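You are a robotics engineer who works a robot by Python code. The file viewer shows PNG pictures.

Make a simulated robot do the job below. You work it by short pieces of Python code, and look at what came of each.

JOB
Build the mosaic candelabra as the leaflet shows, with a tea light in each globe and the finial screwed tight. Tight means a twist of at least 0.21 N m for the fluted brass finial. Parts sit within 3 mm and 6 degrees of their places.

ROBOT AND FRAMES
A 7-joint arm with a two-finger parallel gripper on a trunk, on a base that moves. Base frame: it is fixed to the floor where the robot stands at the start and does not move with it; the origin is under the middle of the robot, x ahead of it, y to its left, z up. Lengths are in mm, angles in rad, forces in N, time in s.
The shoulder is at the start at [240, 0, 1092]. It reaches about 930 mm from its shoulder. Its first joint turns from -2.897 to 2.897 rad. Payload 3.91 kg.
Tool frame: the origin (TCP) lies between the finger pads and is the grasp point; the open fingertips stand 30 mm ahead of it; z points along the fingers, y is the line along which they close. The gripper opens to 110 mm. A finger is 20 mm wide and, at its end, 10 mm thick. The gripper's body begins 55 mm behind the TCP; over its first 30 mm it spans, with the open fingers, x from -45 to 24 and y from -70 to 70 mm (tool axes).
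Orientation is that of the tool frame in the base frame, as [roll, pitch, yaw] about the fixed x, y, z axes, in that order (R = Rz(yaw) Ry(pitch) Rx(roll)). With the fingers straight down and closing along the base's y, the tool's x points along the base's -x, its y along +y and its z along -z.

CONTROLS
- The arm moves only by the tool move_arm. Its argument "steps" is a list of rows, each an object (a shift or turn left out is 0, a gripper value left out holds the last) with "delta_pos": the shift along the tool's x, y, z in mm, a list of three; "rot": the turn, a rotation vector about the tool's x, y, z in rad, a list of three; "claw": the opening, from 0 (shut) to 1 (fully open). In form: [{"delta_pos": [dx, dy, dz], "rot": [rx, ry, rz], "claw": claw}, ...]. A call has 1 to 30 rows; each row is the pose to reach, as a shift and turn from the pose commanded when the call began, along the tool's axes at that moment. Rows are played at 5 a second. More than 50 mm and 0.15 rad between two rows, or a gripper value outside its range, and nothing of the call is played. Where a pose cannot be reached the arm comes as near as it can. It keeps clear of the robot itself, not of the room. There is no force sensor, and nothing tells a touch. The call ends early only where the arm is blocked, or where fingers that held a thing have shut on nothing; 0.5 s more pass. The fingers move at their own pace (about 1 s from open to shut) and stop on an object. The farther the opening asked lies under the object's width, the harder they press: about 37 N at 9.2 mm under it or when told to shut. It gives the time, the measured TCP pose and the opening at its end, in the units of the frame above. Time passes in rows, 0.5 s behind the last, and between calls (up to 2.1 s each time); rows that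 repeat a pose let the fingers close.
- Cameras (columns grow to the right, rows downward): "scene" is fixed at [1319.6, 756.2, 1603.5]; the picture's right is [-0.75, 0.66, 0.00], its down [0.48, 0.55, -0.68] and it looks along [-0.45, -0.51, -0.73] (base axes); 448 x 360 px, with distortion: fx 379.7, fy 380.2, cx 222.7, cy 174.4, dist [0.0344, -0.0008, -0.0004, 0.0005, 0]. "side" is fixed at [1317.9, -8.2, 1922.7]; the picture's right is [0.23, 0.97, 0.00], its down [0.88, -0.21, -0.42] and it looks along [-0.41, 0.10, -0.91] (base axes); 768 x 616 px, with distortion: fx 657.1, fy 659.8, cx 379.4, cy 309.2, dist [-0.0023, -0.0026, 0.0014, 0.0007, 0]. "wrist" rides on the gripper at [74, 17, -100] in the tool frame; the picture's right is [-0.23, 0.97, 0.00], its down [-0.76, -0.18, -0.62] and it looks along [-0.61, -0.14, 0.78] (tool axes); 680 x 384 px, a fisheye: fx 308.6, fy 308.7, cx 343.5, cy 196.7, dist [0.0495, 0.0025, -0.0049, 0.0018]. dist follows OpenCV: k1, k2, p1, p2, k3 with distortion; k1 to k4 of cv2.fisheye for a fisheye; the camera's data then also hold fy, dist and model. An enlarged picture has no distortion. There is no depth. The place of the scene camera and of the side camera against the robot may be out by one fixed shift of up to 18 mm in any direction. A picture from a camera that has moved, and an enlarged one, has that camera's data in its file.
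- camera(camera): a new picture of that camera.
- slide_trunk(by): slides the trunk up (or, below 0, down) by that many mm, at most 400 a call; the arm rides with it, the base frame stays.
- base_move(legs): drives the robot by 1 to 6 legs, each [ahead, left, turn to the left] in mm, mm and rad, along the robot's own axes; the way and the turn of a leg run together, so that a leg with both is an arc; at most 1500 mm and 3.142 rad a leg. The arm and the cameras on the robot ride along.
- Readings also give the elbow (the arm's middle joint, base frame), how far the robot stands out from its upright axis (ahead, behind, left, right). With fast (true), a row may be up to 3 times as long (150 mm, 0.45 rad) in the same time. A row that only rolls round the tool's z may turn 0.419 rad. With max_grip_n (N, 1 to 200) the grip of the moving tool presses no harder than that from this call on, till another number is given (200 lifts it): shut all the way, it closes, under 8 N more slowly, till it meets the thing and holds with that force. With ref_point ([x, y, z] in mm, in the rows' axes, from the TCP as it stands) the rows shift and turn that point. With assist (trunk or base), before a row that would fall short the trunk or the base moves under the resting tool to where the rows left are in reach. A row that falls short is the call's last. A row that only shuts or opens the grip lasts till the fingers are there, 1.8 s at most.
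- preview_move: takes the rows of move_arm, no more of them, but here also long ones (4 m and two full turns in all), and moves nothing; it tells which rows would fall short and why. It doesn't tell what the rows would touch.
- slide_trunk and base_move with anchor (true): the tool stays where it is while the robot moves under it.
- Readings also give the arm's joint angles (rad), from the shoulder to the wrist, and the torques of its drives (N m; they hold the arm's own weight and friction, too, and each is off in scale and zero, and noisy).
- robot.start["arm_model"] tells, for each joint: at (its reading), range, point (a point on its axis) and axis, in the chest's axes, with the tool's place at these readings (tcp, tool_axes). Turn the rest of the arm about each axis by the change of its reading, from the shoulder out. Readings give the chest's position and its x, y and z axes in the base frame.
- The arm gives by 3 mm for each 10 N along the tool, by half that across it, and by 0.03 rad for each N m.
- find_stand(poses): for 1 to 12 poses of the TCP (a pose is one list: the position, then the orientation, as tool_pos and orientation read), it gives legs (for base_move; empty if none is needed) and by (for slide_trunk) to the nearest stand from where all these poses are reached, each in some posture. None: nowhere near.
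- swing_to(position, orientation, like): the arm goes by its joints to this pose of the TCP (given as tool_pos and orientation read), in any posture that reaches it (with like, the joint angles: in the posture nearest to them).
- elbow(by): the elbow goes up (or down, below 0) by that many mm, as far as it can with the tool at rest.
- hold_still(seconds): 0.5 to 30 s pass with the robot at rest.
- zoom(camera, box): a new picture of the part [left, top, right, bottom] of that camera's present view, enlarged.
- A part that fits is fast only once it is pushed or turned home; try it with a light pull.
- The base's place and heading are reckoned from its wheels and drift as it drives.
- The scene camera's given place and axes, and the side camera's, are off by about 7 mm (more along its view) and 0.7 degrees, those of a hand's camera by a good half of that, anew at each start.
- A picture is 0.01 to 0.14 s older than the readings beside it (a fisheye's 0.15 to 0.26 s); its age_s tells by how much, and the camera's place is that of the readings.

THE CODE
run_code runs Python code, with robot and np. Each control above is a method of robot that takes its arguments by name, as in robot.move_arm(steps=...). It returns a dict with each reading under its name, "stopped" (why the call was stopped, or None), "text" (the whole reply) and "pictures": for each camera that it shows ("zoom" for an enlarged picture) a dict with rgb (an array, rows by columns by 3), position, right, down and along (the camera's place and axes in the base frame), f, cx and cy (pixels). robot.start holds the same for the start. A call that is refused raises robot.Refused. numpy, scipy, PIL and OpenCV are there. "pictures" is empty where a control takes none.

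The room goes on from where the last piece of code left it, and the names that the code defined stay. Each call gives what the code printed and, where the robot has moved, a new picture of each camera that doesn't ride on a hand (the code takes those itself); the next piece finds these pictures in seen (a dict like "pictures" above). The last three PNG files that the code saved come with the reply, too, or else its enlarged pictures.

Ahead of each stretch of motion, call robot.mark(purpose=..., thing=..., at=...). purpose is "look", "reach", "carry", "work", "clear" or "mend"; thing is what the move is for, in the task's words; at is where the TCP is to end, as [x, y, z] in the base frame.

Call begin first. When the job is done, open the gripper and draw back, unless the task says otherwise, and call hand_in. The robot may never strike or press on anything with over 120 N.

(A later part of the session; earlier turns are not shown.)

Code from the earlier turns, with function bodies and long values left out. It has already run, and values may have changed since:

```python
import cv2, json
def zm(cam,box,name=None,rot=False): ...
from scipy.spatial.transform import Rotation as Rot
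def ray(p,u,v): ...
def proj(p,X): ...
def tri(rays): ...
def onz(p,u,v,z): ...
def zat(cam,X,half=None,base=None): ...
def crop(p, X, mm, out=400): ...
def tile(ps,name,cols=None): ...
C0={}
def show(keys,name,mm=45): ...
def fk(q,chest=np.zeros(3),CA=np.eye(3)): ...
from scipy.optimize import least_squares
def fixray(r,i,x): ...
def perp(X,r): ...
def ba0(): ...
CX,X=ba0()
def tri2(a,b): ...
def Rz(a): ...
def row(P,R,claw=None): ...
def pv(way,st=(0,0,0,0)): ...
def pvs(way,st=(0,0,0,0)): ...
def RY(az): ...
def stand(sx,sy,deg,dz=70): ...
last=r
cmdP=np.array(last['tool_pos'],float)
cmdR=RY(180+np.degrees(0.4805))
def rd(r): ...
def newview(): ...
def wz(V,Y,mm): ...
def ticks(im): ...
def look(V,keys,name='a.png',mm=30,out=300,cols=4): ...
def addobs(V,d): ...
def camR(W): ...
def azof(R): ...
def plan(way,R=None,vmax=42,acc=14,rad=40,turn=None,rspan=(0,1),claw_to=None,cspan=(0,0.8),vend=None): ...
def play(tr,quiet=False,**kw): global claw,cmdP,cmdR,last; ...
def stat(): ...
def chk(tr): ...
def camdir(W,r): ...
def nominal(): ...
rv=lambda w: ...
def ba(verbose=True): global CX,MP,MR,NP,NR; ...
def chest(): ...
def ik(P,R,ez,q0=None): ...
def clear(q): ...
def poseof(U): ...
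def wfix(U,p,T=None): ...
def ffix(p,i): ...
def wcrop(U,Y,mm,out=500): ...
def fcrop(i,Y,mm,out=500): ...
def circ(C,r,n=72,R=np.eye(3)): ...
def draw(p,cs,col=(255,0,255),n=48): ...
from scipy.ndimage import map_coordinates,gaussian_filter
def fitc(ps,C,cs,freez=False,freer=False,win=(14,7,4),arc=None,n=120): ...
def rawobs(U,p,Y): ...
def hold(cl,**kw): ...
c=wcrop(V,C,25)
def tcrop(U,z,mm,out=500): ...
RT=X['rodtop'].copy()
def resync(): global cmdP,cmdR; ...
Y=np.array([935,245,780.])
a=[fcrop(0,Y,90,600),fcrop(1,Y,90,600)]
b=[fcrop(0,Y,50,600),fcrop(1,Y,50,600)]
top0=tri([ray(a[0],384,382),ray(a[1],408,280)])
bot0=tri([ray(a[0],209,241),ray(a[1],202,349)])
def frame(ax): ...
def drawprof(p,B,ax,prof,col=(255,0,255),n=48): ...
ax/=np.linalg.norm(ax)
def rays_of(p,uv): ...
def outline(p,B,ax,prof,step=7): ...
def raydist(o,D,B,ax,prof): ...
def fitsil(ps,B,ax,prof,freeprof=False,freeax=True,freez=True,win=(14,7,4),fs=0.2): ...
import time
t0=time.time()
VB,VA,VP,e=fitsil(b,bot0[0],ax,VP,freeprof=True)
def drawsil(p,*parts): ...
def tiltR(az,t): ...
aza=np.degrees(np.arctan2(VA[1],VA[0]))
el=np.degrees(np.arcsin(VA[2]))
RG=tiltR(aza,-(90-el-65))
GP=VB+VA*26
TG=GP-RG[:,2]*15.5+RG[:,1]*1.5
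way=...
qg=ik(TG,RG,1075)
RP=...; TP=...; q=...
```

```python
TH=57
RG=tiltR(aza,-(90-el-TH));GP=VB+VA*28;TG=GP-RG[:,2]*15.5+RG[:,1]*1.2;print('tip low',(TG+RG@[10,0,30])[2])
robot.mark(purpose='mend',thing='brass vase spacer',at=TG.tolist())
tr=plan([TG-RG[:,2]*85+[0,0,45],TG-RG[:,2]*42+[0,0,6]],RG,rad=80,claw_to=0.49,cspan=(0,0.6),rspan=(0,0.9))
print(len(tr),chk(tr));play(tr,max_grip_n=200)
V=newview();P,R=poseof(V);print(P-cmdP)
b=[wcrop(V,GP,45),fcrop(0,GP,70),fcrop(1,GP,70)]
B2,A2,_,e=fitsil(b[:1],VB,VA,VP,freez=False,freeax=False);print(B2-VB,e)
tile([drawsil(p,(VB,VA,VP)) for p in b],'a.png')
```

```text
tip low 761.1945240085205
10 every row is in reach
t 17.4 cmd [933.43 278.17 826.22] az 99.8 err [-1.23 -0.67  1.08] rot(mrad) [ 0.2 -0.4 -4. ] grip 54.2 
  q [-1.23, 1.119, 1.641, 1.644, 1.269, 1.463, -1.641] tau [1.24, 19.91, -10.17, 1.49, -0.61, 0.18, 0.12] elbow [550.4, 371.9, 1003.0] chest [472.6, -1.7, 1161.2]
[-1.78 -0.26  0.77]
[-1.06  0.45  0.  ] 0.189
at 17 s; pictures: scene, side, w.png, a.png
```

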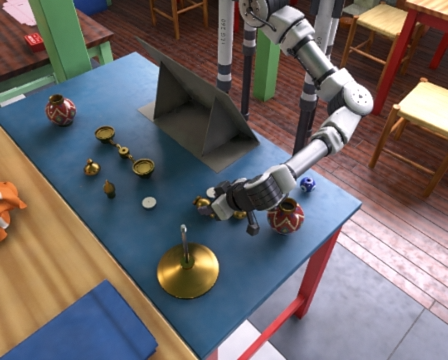

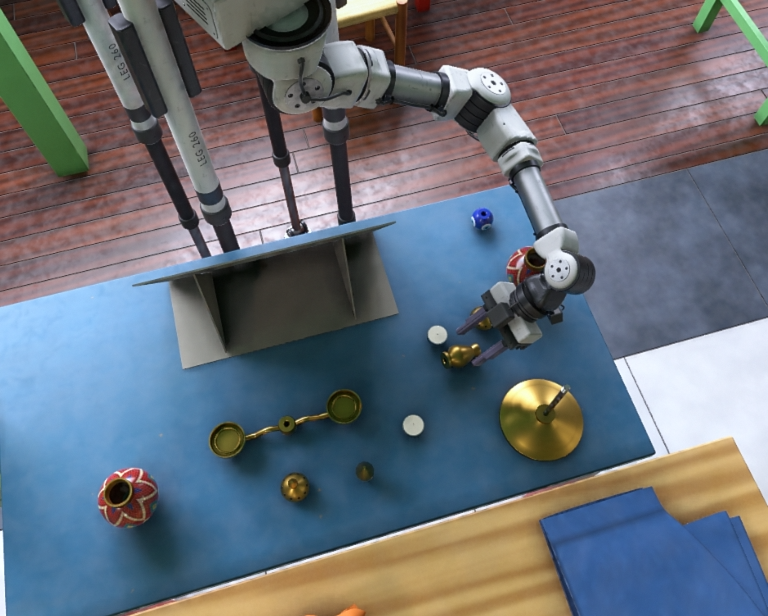

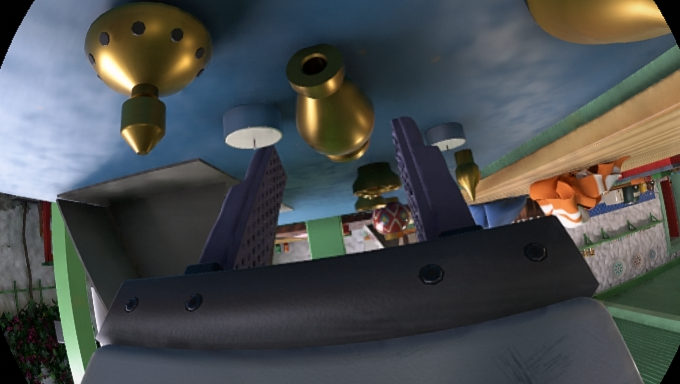

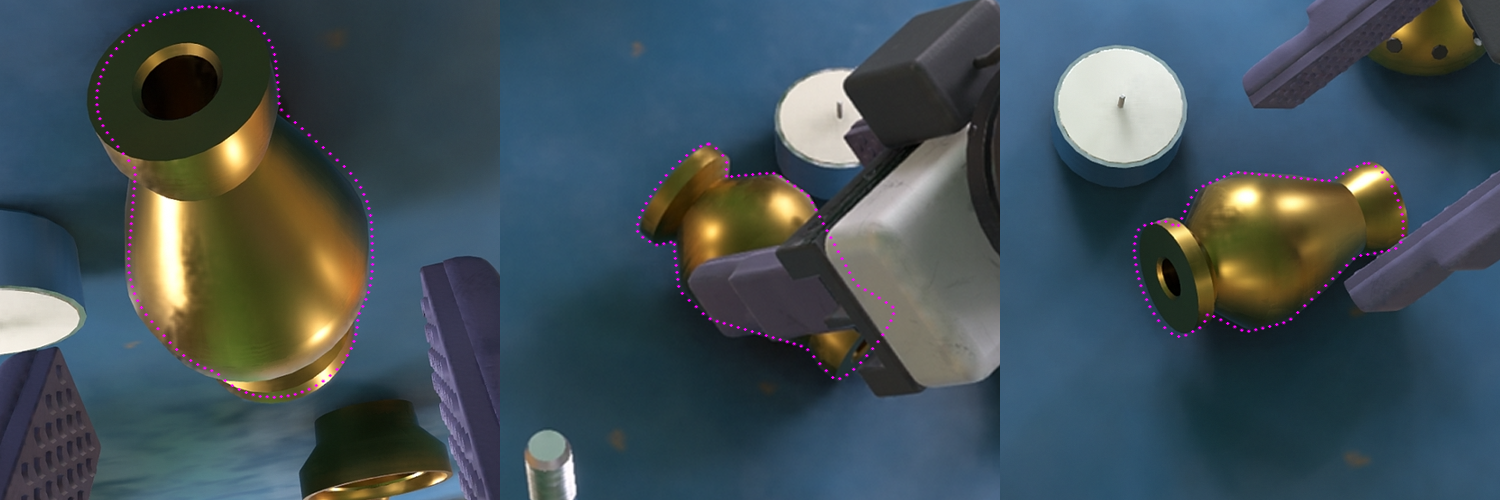

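```python
VB,VA,VP2,e=fitsil([b[0],b[2],b[1]],B2,VA,[(0,16),(4.5,16),(9,11),(20.2,21.2),(30.6,22),(58,11),(70,13.1)],freeprof=True);print(VB,VA*100,VP2.round(1).tolist(),e);VP=VP2
SV={'cap':wcrop(V,X['cap1']-[0,0,26],45,600),'tea':wcrop(V,X['tea1']-[0,0,6],28,600),'fin':wcrop(V,X['fin']-[0,0,32],45,600),'cup':wcrop(V,X['cupR']-[0,0,15],40,600)}
tile([p['rgb'][::-1,::-1] for p in SV.values()],'a.png',2)
```

```text
[943.67 213.08 785.28] [-16.6   96.3  -21.23] [[0.0, 16.1], [5.1, 15.7], [8.9, 11.1], [19.7, 20.7], [32.4, 22.1], [70.3, 5.0], [70.0, 17.5]] 0.098
at 17 s; pictures: a.png
```

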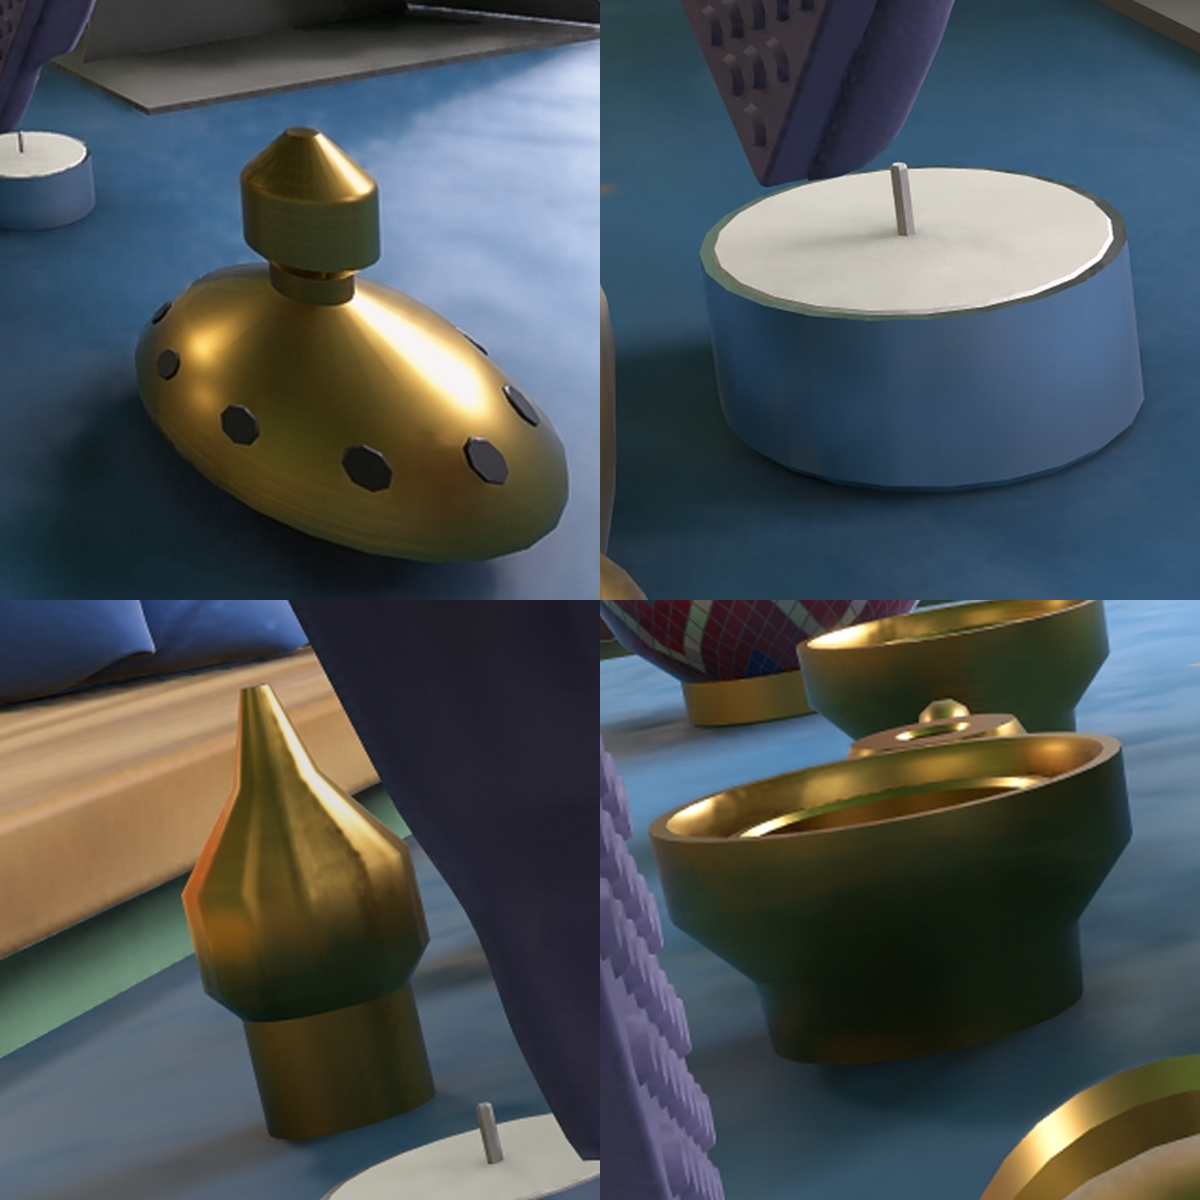

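```python
VP=np.array([(0,16),(4.5,16),(9,11),(20.2,21.2),(30.6,22),(58,11),(70,13.1)])
VB,VA,_,e=fitsil([b[0],b[2],b[1]],B2,[-.168,.9685,-.184],VP);print(VB,VA*100,e)
tile([drawsil(p,(VB,VA,VP)) for p in b],'a.png')
GP=VB+VA*29;print(GP)
assert np.linalg.norm(GP-[938.3,240,778.3])<2.5
TG=GP-RG[:,2]*15.5+RG[:,1]*1.6;TG[2]+=max(0,761.0-(TG+RG@[10,0,30])[2])
robot.mark(purpose='mend',thing='brass vase spacer',at=TG.tolist())
play(plan([TG-(P-cmdP)],acc=8))
play([(cmdP,cmdR,0.0)]*3)
V=newview();P,R=poseof(V)
b=[wcrop(V,GP,45),fcrop(0,GP,70),fcrop(1,GP,70)]
VB,VA,_,e=fitsil([b[0],b[2]],VB,VA,VP);print(VB,VA*100,e,'in tool',R.T@(VB+VA*30-P),R.T@VA*100)
tile([drawsil(p,(VB,VA,VP)) for p in b],'b.png')
```

```text
[944.18 213.17 785.27] [-18.53  96.   -21.01] 0.208
[938.81 241.01 779.18]
t 18.8 cmd [940.33 252.08 789.63] az 99.8 err [ 0.87  0.02 -0.73] rot(mrad) [ 2.17 -0.06 -2.  ] grip 54.2 
  q [-1.208, 1.07, 1.696, 1.634, 1.319, 1.398, -1.639] tau [1.59, 18.28, -8.92, 1.46, -0.61, 0.09, 0.11] elbow [561.1, 358.1, 984.9] chest [472.6, -1.8, 1161.2]
t 20.0 cmd [940.33 252.08 789.63] az 99.8 err [ 0.87 -0.18 -0.83] rot(mrad) [ 2.17 -0.06 -2.  ] grip 40.6 
  q [-1.208, 1.07, 1.696, 1.635, 1.321, 1.398, -1.641] tau [1.56, 18.92, -9.01, 0.94, -0.69, 0.31, 0.05] elbow [561.1, 358.1, 984.9] chest [472.6, -1.8, 1161.2]
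[947.6  214.03 785.45] [-19.05  95.73 -21.75] 0.109 in tool [-0.08 -0.28 14.86] [ 85.75  -2.55 -51.39]
at 20 s; pictures: scene, side, a.png, w.png, b.png
```

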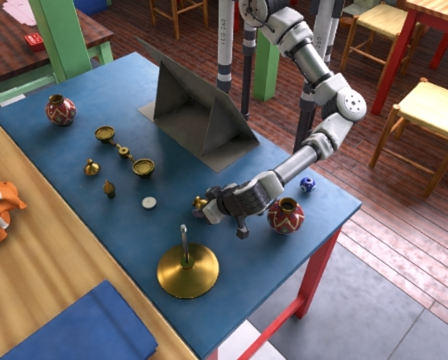

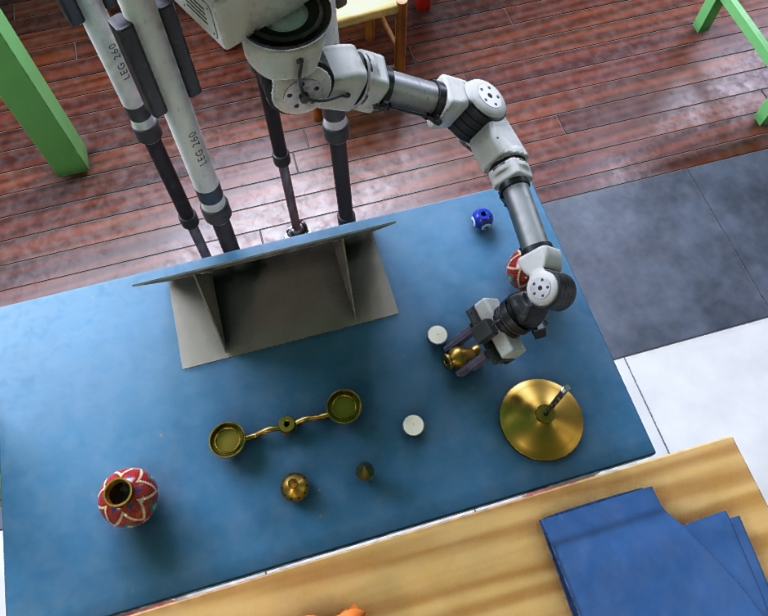

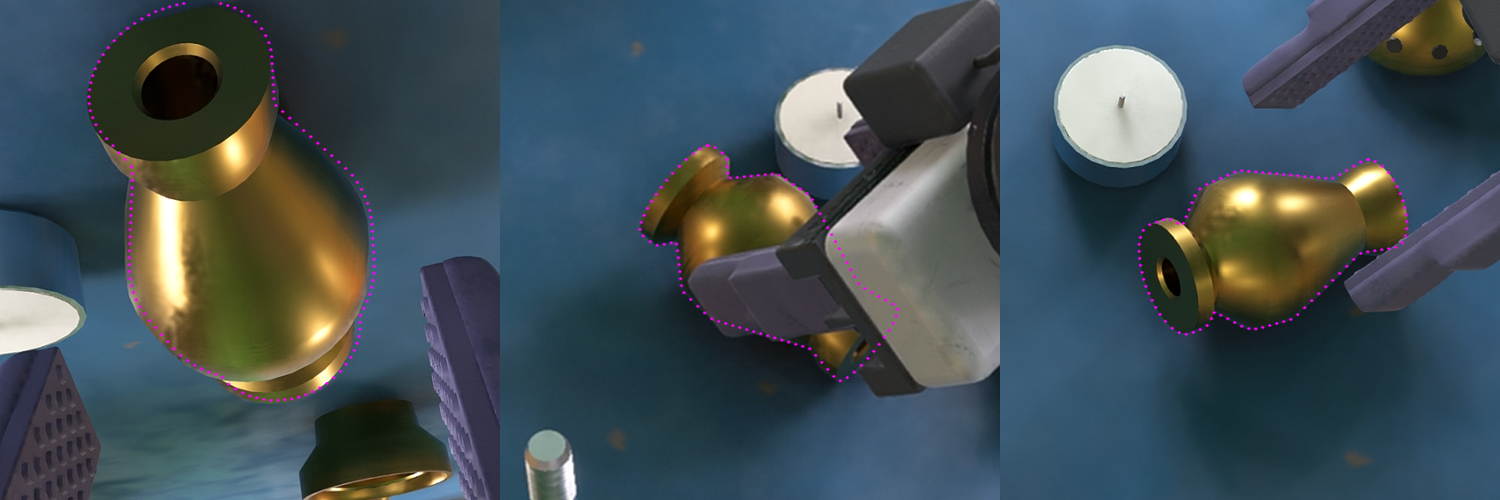

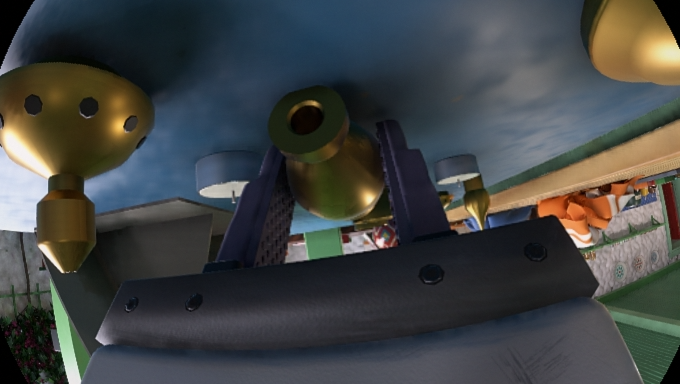

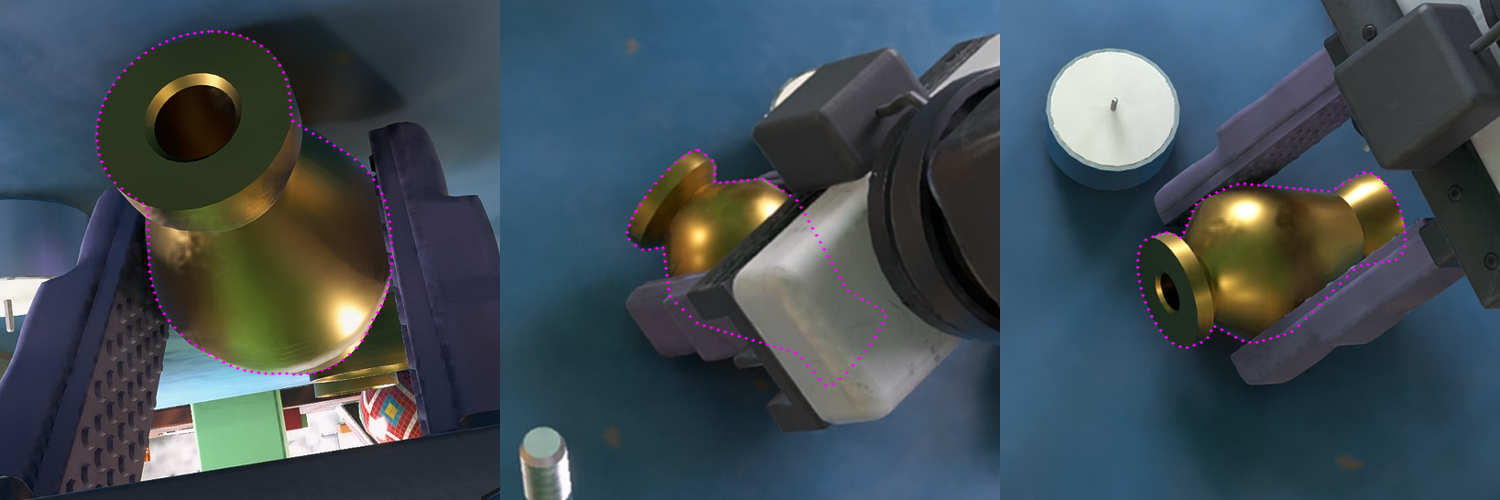

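```python
SV['cap2']=wcrop(V,X['cap1']-[0,0,26],60,600)
Bt,At=R.T@(VB-P),R.T@VA
robot.mark(purpose='carry',thing='brass vase spacer',at=[1071,353,837])
play(plan([cmdP+[0,0,40]],acc=5,vmax=15))
V=newview();P,R=poseof(V);VB,VA=P+R@Bt,R@At;GP=VB+VA*30
b=[wcrop(V,GP,45),fcrop(0,GP,70),fcrop(1,GP,70)]
VB,VA,_,e=fitsil([b[0],b[2]],VB,VA,VP);print(VB,VA*100,e,'in tool',R.T@(VB+VA*30-P),R.T@VA*100)
tile([drawsil(p,(VB,VA,VP)) for p in b],'b.png');tile([SV['cap2']['rgb'][::-1,::-1]],'a.png')
```

```text
t 21.5 cmd [940.33 252.08 829.63] az 99.8 err [ 2.07  0.92 -1.73] rot(mrad) [ 2.17 -0.06 -1.  ] grip 40.6 
  q [-1.215, 1.108, 1.644, 1.696, 1.288, 1.433, -1.705] tau [0.74, 19.76, -12.56, 1.59, -1.4, 0.13, 0.04] elbow [557.4, 368.3, 996.2] chest [474.1, -0.6, 1159.3]
[947.75 214.5  824.22] [-19.25  95.65 -21.92] 0.121 in tool [-0.15 -0.27 15.09] [ 85.83  -2.65 -51.25]
at 22 s; pictures: scene, side, w.png, b.png, a.png
```

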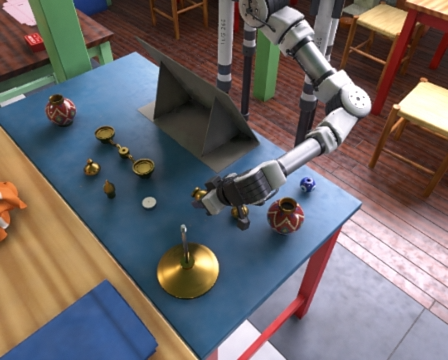

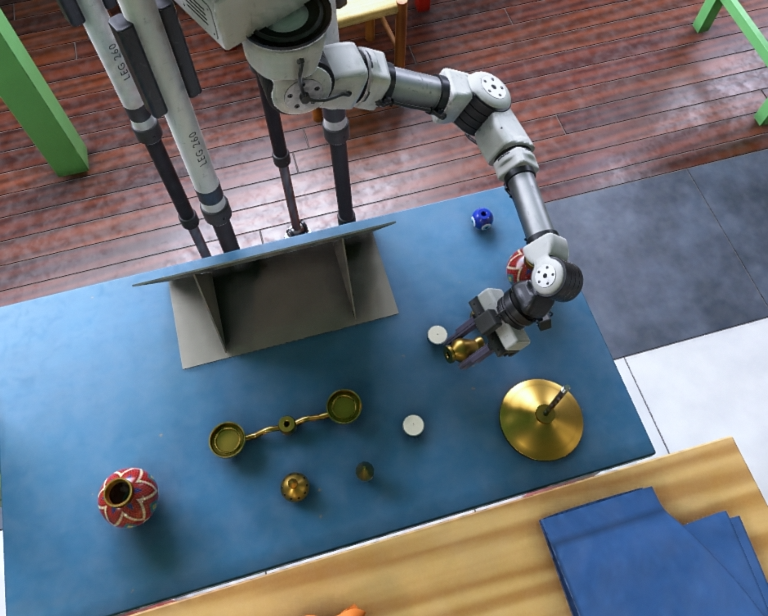

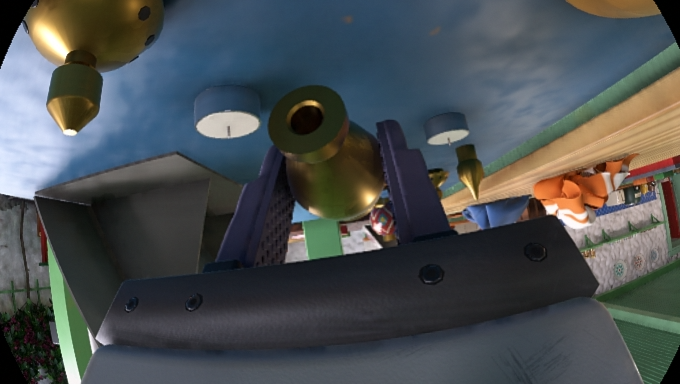

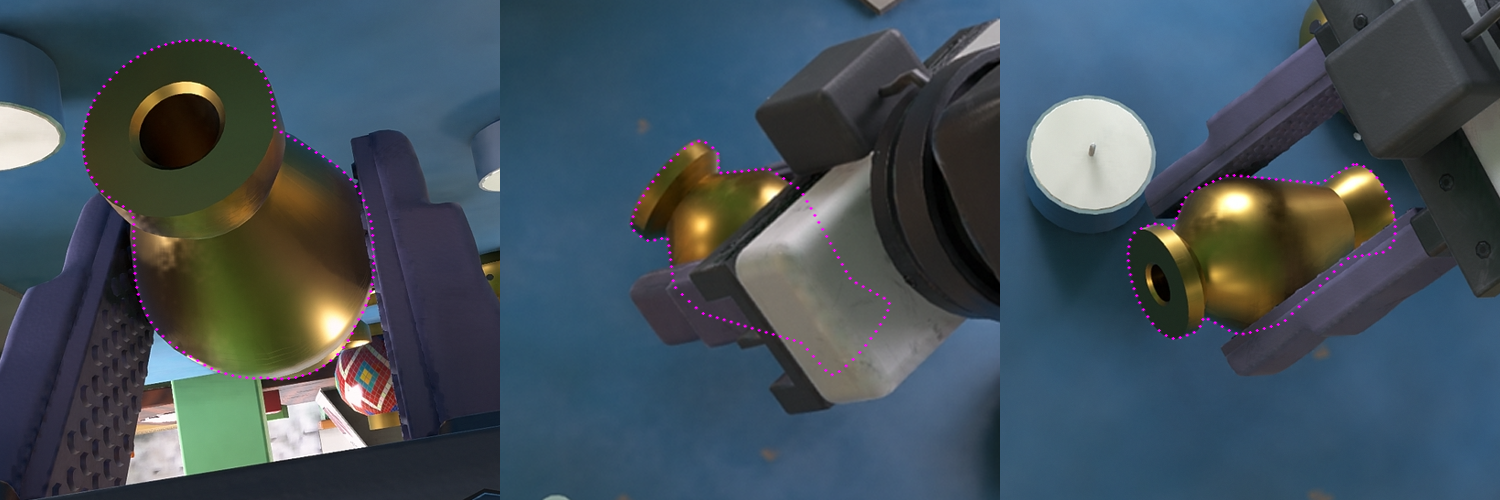

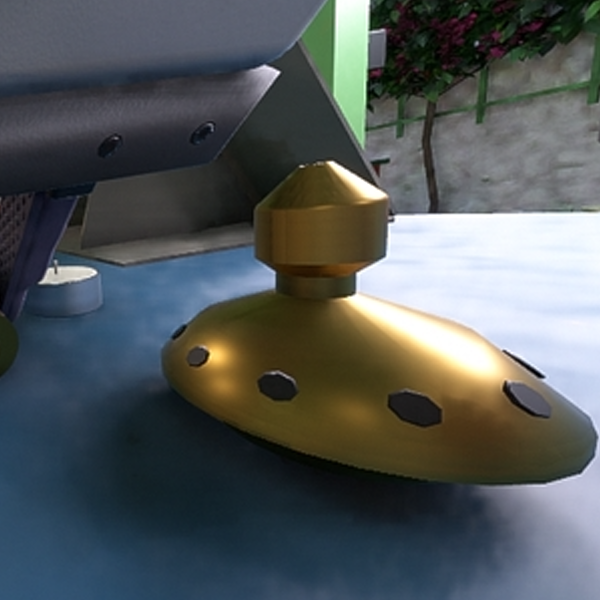

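```python
Bt,At=R.T@(VB-P),R.T@VA
def upright(R0_,a):
    w=np.cross(R0_@a,[0,0,1]);return Rot.from_rotvec(w/np.linalg.norm(w)*np.arcsin(np.linalg.norm(w))).as_matrix()@R0_
RP=upright(tiltR(8,59),At);TP=RT+[0,0,22]-RP@Bt;print(TP)
tr=plan([(950,260,950),(1020,315,TP[2]+3),TP],RP,turn=0,rad=[90,50],acc=6,vmax=25,rspan=(0.08,0.95))
t=chk(tr);print(len(tr),t);assert t.startswith('every')
play(tr)
V=newview();P,R=poseof(V);VB,VA=P+R@Bt,R@At;GP=VB+VA*20
b=[wcrop(V,GP,50),fcrop(0,GP,50),fcrop(1,GP,50)]
VB,VA,_,e=fitsil(b,VB,VA,VP);print(VB,VA*100,e,'in tool',R.T@(VB+VA*30-P),R.T@VA*100)
ROD=[(-40,5),(-1.3,5),(0,3.8)]
tile([drawsil(p,(VB,VA,VP),(RT,[0,0,1],ROD)) for p in b],'b.png')
```

```text
[1070.74  353.19 1005.35]
23 every row is in reach
t 26.6 cmd [1070.74  353.19 1005.35] az 5.5 err [ 3.26 -0.59 -1.45] rot(mrad) [ 2.07 -0.86  0.06] grip 40.6 
  q [-1.237, 1.396, 1.599, 2.028, 2.351, 0.737, -0.698] tau [0.96, 20.03, -14.93, 0.48, 1.0, -1.15, 0.19] elbow [541.4, 402.5, 1095.4] chest [474.0, -0.5, 1159.8]
[1084.19  355.26  969.4 ] [-1.13 -0.96 99.99] 0.171 in tool [ 2.19  0.44 12.14] [ 85.19  -1.95 -52.33]
at 27 s; pictures: scene, side, w.png, b.png
```

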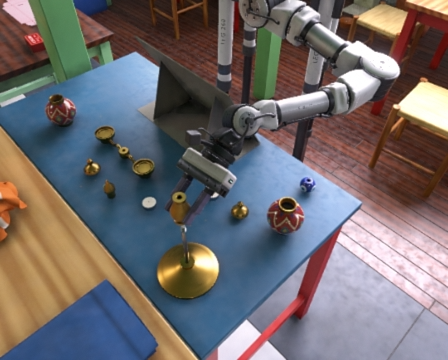

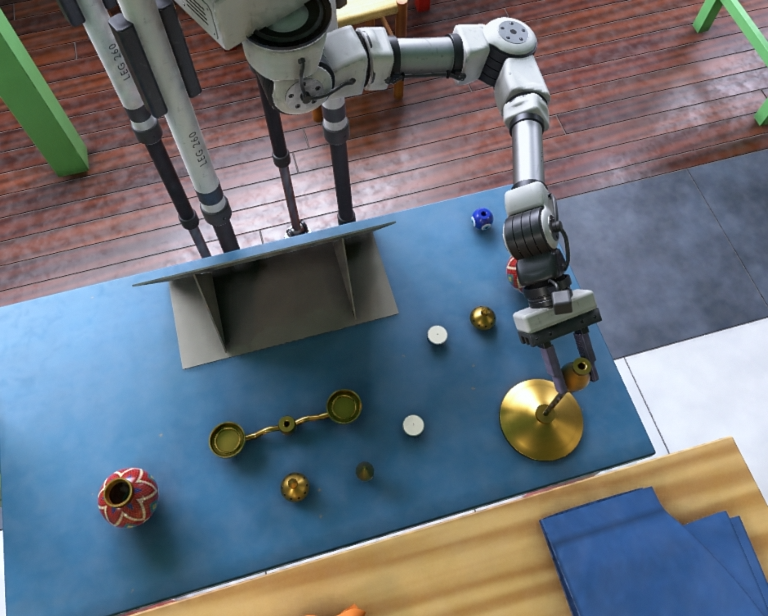

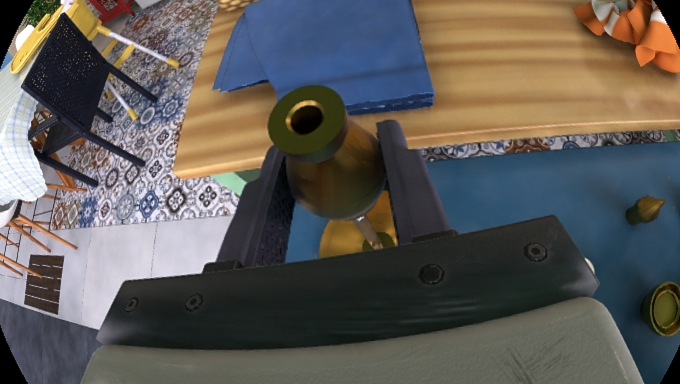

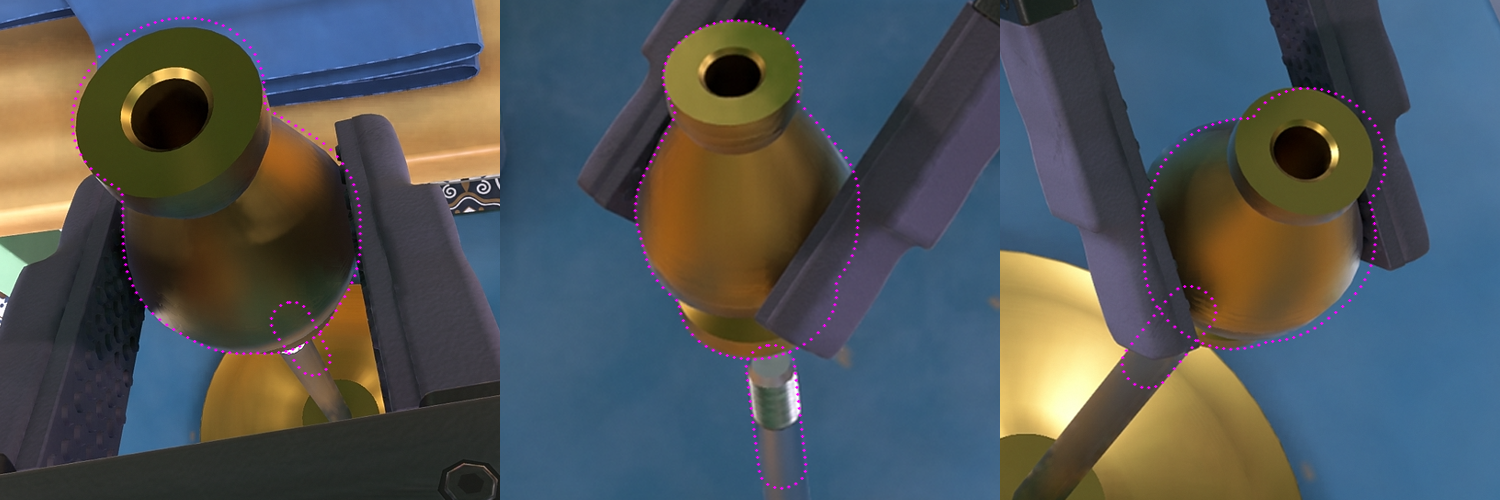

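```python
Tt,ee=tri([ray(b[1],232,72),ray(b[2],304,150)]);print(Tt,ee)
Tt,rs,e=fitc(b[1:],Tt,[(0,13.1),(0,6.6)],freez=True,freer=True,win=(5,3));print(Tt,rs,e)
VB,VA,_,e=fitsil(b[1:],Tt-[0,0,70],[0,0,1],VP,win=(8,5,3,3));print(VB,VA*100,e,'top',VB+70*VA,'in tool',R.T@(VB+VA*30-P),R.T@VA*100)
Bw,Aw,_,e=fitsil(b[:1],P+R@Bt,R@At,VP,win=(8,5,3,3));print('wrist',Bw,Aw*100,e,'in tool',R.T@(Bw+Aw*30-P),R.T@Aw*100)
rb=X['rodbase'];c2=wcrop(V,rb,35)
tile([drawsil(b[0],(Bw,Aw,VP),(RT,[0,0,1],[(-147,5),(0,5)]))]+[drawsil(p,(VB,VA,VP),(RT,[0,0,1],ROD)) for p in b[1:]]+[draw(c2,[(rb,17),(rb,5)])],'b.png',2);print(RT,P-cmdP)
```

```text
[1082.29  353.28 1037.64] [0.3, 0.3]
[1082.2   353.26 1037.61] [12.99  6.39] 0.67
[1083.42  353.5   967.35] [-1.75 -0.41 99.98] 0.104 top [1082.19  353.22 1037.34] in tool [-0.14  1.95 12.16] [ 84.9   -2.58 -52.78]
wrist [1084.83  355.98  966.91] [-1.13 -0.82 99.99] 0.025 in tool [ 0.42 -0.15 14.06] [ 85.2   -2.09 -52.31]
[1083.42  355.45  945.5 ] [ 1.64  0.49 -1.6 ]
at 27 s; pictures: b.png
```

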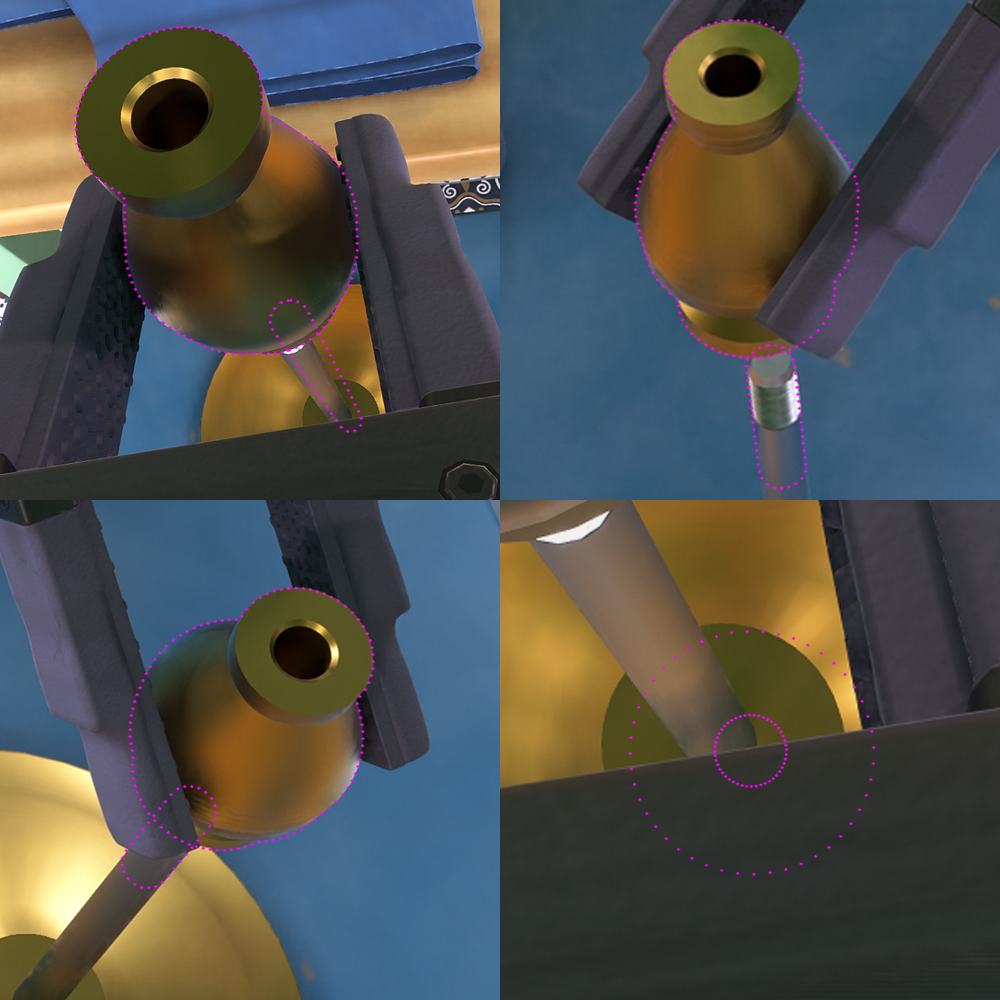

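```python
def about(Bnow,Anow,Bgoal):
    # commanded pose that takes a held part from (Bnow, Anow) to (Bgoal, upright)
    dR=upright(np.eye(3),Anow/np.linalg.norm(Anow));return np.array(Bgoal)+dR@(cmdP-Bnow),dR@cmdR
Am=(VA+Aw)/2;Bn=VB+VA*45-Am*45
TP,RP=about(Bn,Am,RT+[0,0,2])
robot.mark(purpose='carry',thing='brass vase spacer',at=(TP-[0,0,149]).tolist())
play(plan([TP+[0,0,8],TP],RP,turn=0,acc=6,rad=8))
def vase_now(B):
    global b
    b=[fcrop(0,B+[0,0,30],50),fcrop(1,B+[0,0,30],50)]
    Tt,_,e0=fitc(b,B+[0,0,70],[(0,13),(0,6.4)],freez=True,win=(10,5,3))
    B,A,_,e=fitsil(b,Tt-[0,0,70],[0,0,1],VP,win=(8,5,3,3));print('top',Tt-RT,e0,'bottom',B-RT,A*100,e)
    tile([drawsil(p,(B,A,VP),(RT,[0,0,1],[(-147,5),(0,5)])) for p in b],'b.png');return B,A
VB,VA=vase_now(RT+[0,0,2])
```

```text
t 27.6 cmd [1071.43  355.27  985.68] az 5.9 err [0.67 1.13 0.12] rot(mrad) [ 5.77 -0.45  0.3 ] grip 40.6 
  q [-1.236, 1.374, 1.625, 2.011, 2.365, 0.728, -0.682] tau [0.49, 19.69, -14.82, 0.04, 0.9, -1.16, 0.29] elbow [545.5, 398.5, 1086.8] chest [474.1, -0.4, 1159.8]
top [-0.66  0.58 73.53] 0.34 bottom [-0.41  0.45  3.31] [ -0.36   0.18 100.  ] 0.075
at 28 s; pictures: scene, side, b.png
```

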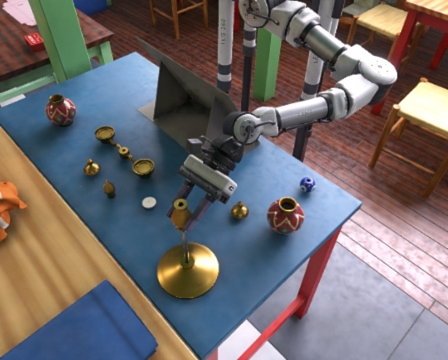

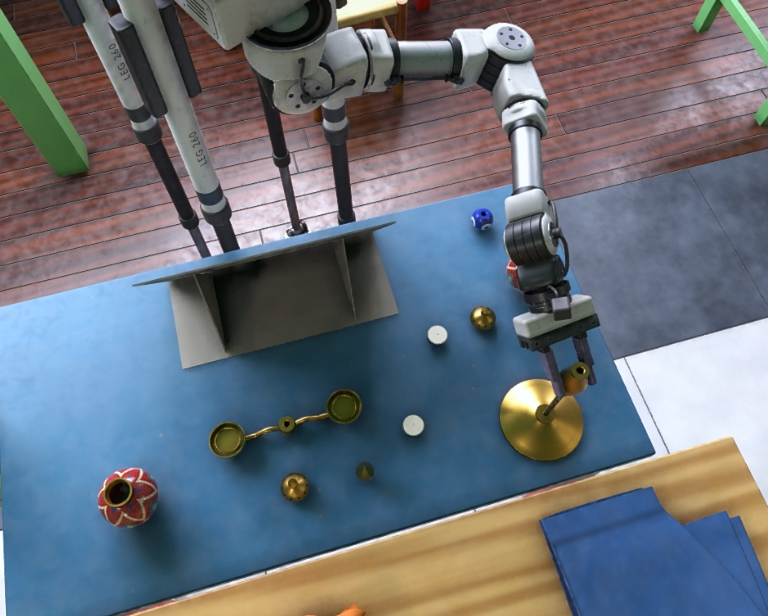

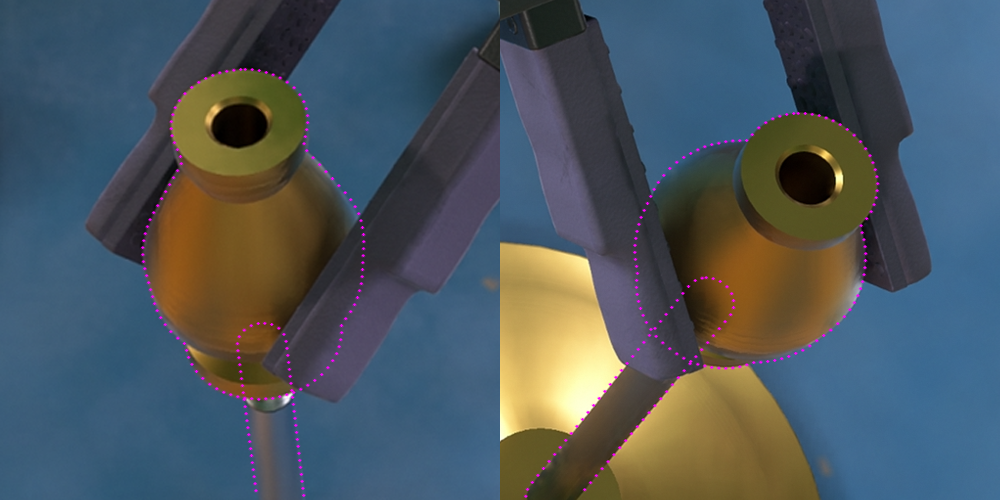

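```python
play(plan([cmdP+[0.4,-0.4,-3],cmdP+[0.4,-0.4,-26]],acc=3,vmax=8,vend=8,rad=2))
VB,VA=vase_now(RT+[0,0,-22.7])
assert abs(VB[2]-RT[2]+22.7)<2.5
dz=X['rodbase'][2]+0.7-VB[2]
play(plan([cmdP+[0,0,dz]],acc=8,vmax=16,vend=4))
VB,VA=vase_now(X['rodbase'])
def rod_now():
    global c
    c=[fcrop(0,RT,20,300),fcrop(1,RT,20,300)];C,rs,e=fitc(c,RT,[(0,3.8)],freer=True,win=(10,5,3));print('rod',C-RT,rs,e);tile([draw(p,[(RT,3.8)],n=24) for p in c],'a.png');return C
rod_now()
```

```text
t 29.2 cmd [1071.83  354.87  959.68] az 5.9 err [ 1.37 -0.47 -1.38] rot(mrad) [5.68 0.54 0.3 ] grip 40.6 
  q [-1.239, 1.321, 1.66, 1.991, 2.421, 0.71, -0.674] tau [1.28, 20.4, -15.38, 0.76, 0.87, -1.19, 0.15] elbow [546.2, 395.3, 1070.2] chest [474.1, -0.5, 1159.8]
top [-0.09  0.21 46.28] 0.47 bottom [ -0.33   0.44 -23.96] [  0.3  -0.4 100. ] 0.087
t 31.8 cmd [1071.83  354.87  837.38] az 5.9 err [ 0.97 -0.27 -0.58] rot(mrad) [4.87 3.48 0.44] grip 40.6 
  q [-1.255, 1.101, 1.808, 1.847, 2.644, 0.576, -0.637] tau [2.6, 18.54, -12.12, 2.96, 0.46, -1.4, 0.37] elbow [545.4, 366.2, 990.7] chest [473.4, -0.2, 1159.9]
top [ -0.04  -0.33 -76.18] 0.24 bottom [  -0.34   -0.14 -146.44] [  0.44  -0.34 100.  ] 0.072
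rod [-0.01  0.42  0.  ] [3.98] 0.7
at 32 s; pictures: scene, side, b.png, a.png
```

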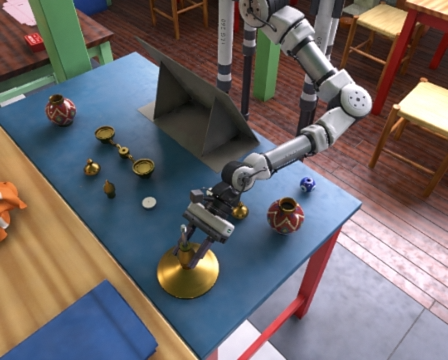

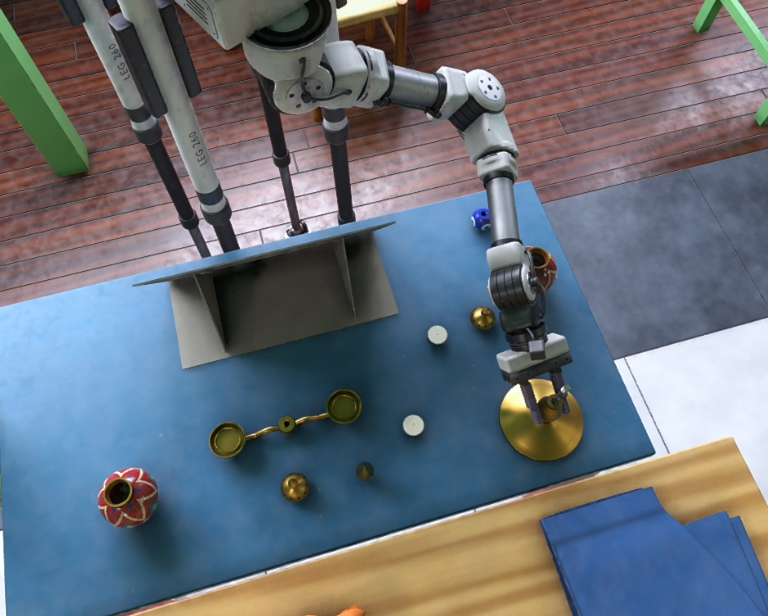

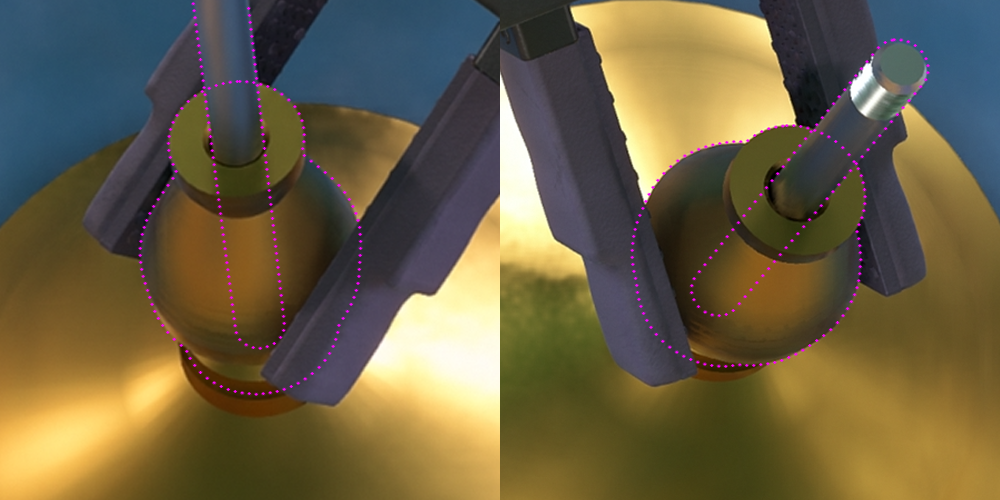

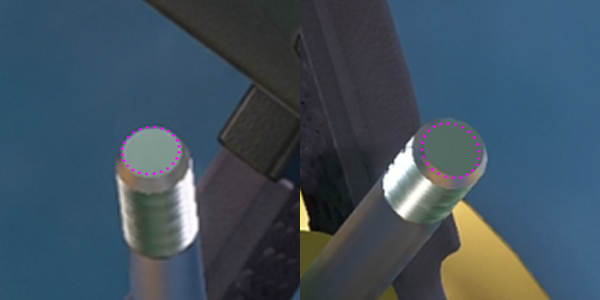

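```python
BC=X['bead']-[0,0,19]
for i,uv in [(0,(136,272)),(0,(282,270)),(1,(111,217)),(1,(244,273))]:
    o,d=fixray(ray(C0['bead'][i],*uv),i,CX);e=o+d*(BC[2]-o[2])/d[2]-BC;print(np.degrees(np.arctan2(e[1],e[0]))%90,np.linalg.norm(e))
for az in (40,70,100):
    tr=plan([cmdP-cmdR[:,2]*90,(830,350,975),BC+[0,0,170],BC+[0,0,72]],RY(az),turn=0,rad=[50,100,80],rspan=(0.08,0.85))
    print(az,len(tr),chk(tr))
    q=None;o=[]
    for P_,R_,_ in tr[::2]:
        wz_=(P_-205*R_[:,2])[2];q=ik(P_,R_,(wz_+1163)/2-40,q);o.append(clear(q).min())
    print(o,q)
```

```text
4.318321436784551 22.211267045916834
6.924011013294077 22.408736039935558
4.368193070473936 22.90115283298424
3.9847013838194303 22.611303448273688
40 16 every row is in reach
[np.float64(202.0), np.float64(180.0), np.float64(162.0), np.float64(178.0), np.float64(189.0), np.float64(212.0), np.float64(242.0), np.float64(246.0)] [-1.99  1.35  1.78  2.31  1.87  1.57 -0.56]
70 18 every row is in reach
[np.float64(202.0), np.float64(180.0), np.float64(153.0), np.float64(162.0), np.float64(175.0), np.float64(188.0), np.float64(212.0), np.float64(242.0), np.float64(246.0)] [-1.99  1.35  1.78  2.31  1.88  1.57 -1.09]
100 20 every row is in reach
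[np.float64(202.0), np.float64(176.0), np.float64(145.0), np.float64(145.0), np.float64(159.0), np.float64(172.0), np.float64(186.0), np.float64(209.0), np.float64(242.0), np.float64(246.0)] [-1.99  1.35  1.78  2.31  1.87  1.57 -1.61]
at 32 s; pictures: scene, side
```

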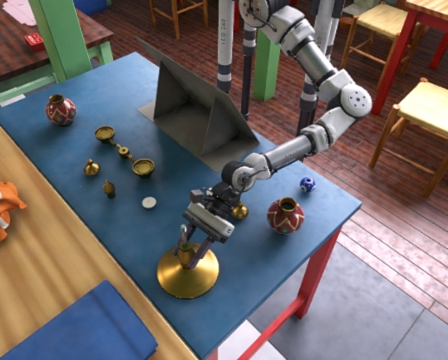

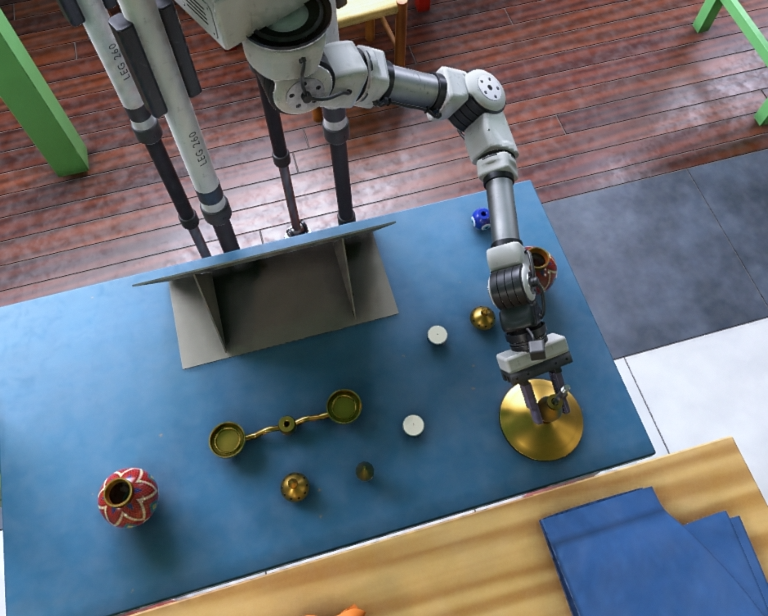

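```python
robot.mark(purpose='clear',thing='brass vase spacer',at=(cmdP-cmdR[:,2]*90).tolist())
hold(0.6)
robot.mark(purpose='reach',thing='blue eye bead',at=(BC+[0,0,14]).tolist())
tr=plan([cmdP-cmdR[:,2]*90,(830,350,965),BC+[0,0,160],BC+[0,0,62]],RY(40),turn=0,rad=[50,100,80],rspan=(0.08,0.85))
play(tr)
V=newview();P,R=poseof(V);print(P-cmdP)
c=wcrop(V,X['bead'],35);C,rs,e=fitc(c,X['bead'],[(0,12.3)],freer=True,win=(25,10,4));print(C,X['bead'],rs,e)
c0=fcrop(0,X['bead']+[0,0,10],60)
def tips(P,R,w): return [(P+R@[a*9.8,s*(w/2+0.9),30],0.3) for a in (-1,1) for s in (-1,1)]
tile([draw(c,[(C,rs[0])]),draw(c0,[(X['bead'],rs[0])]+tips(P,R,last['grip_width']))],'a.png')
```

```text
t 32.5 cmd [1071.83  354.87  837.38] az 5.9 err [ 1.27  0.03 -0.38] rot(mrad) [3.91 2.39 0.74] grip 66.4 
  q [-1.255, 1.103, 1.806, 1.847, 2.641, 0.576, -0.637] tau [0.89, 16.79, -10.76, 1.57, 0.53, -0.53, 0.15] elbow [544.6, 363.3, 987.3] chest [473.0, -0.5, 1160.0]
t 36.4 cmd [663.3  373.24 840.11] az 40.0 err [ 0.7   0.66 -1.41] rot(mrad) [ 4.31 -4.21  0.87] grip 66.4 
  q [-1.885, 1.63, 1.96, 2.288, 1.791, 1.236, -0.649] tau [0.83, 17.33, -9.46, 0.0, 0.05, 0.38, 0.18] elbow [329.8, 321.1, 1168.0] chest [473.0, -0.4, 1159.7]
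[-0.27  1.91 -0.58]
[660.92 374.96 797.11] [663.3  373.24 797.11] [13.35] 0.89
at 36 s; pictures: scene, side, w.png, a.png
```

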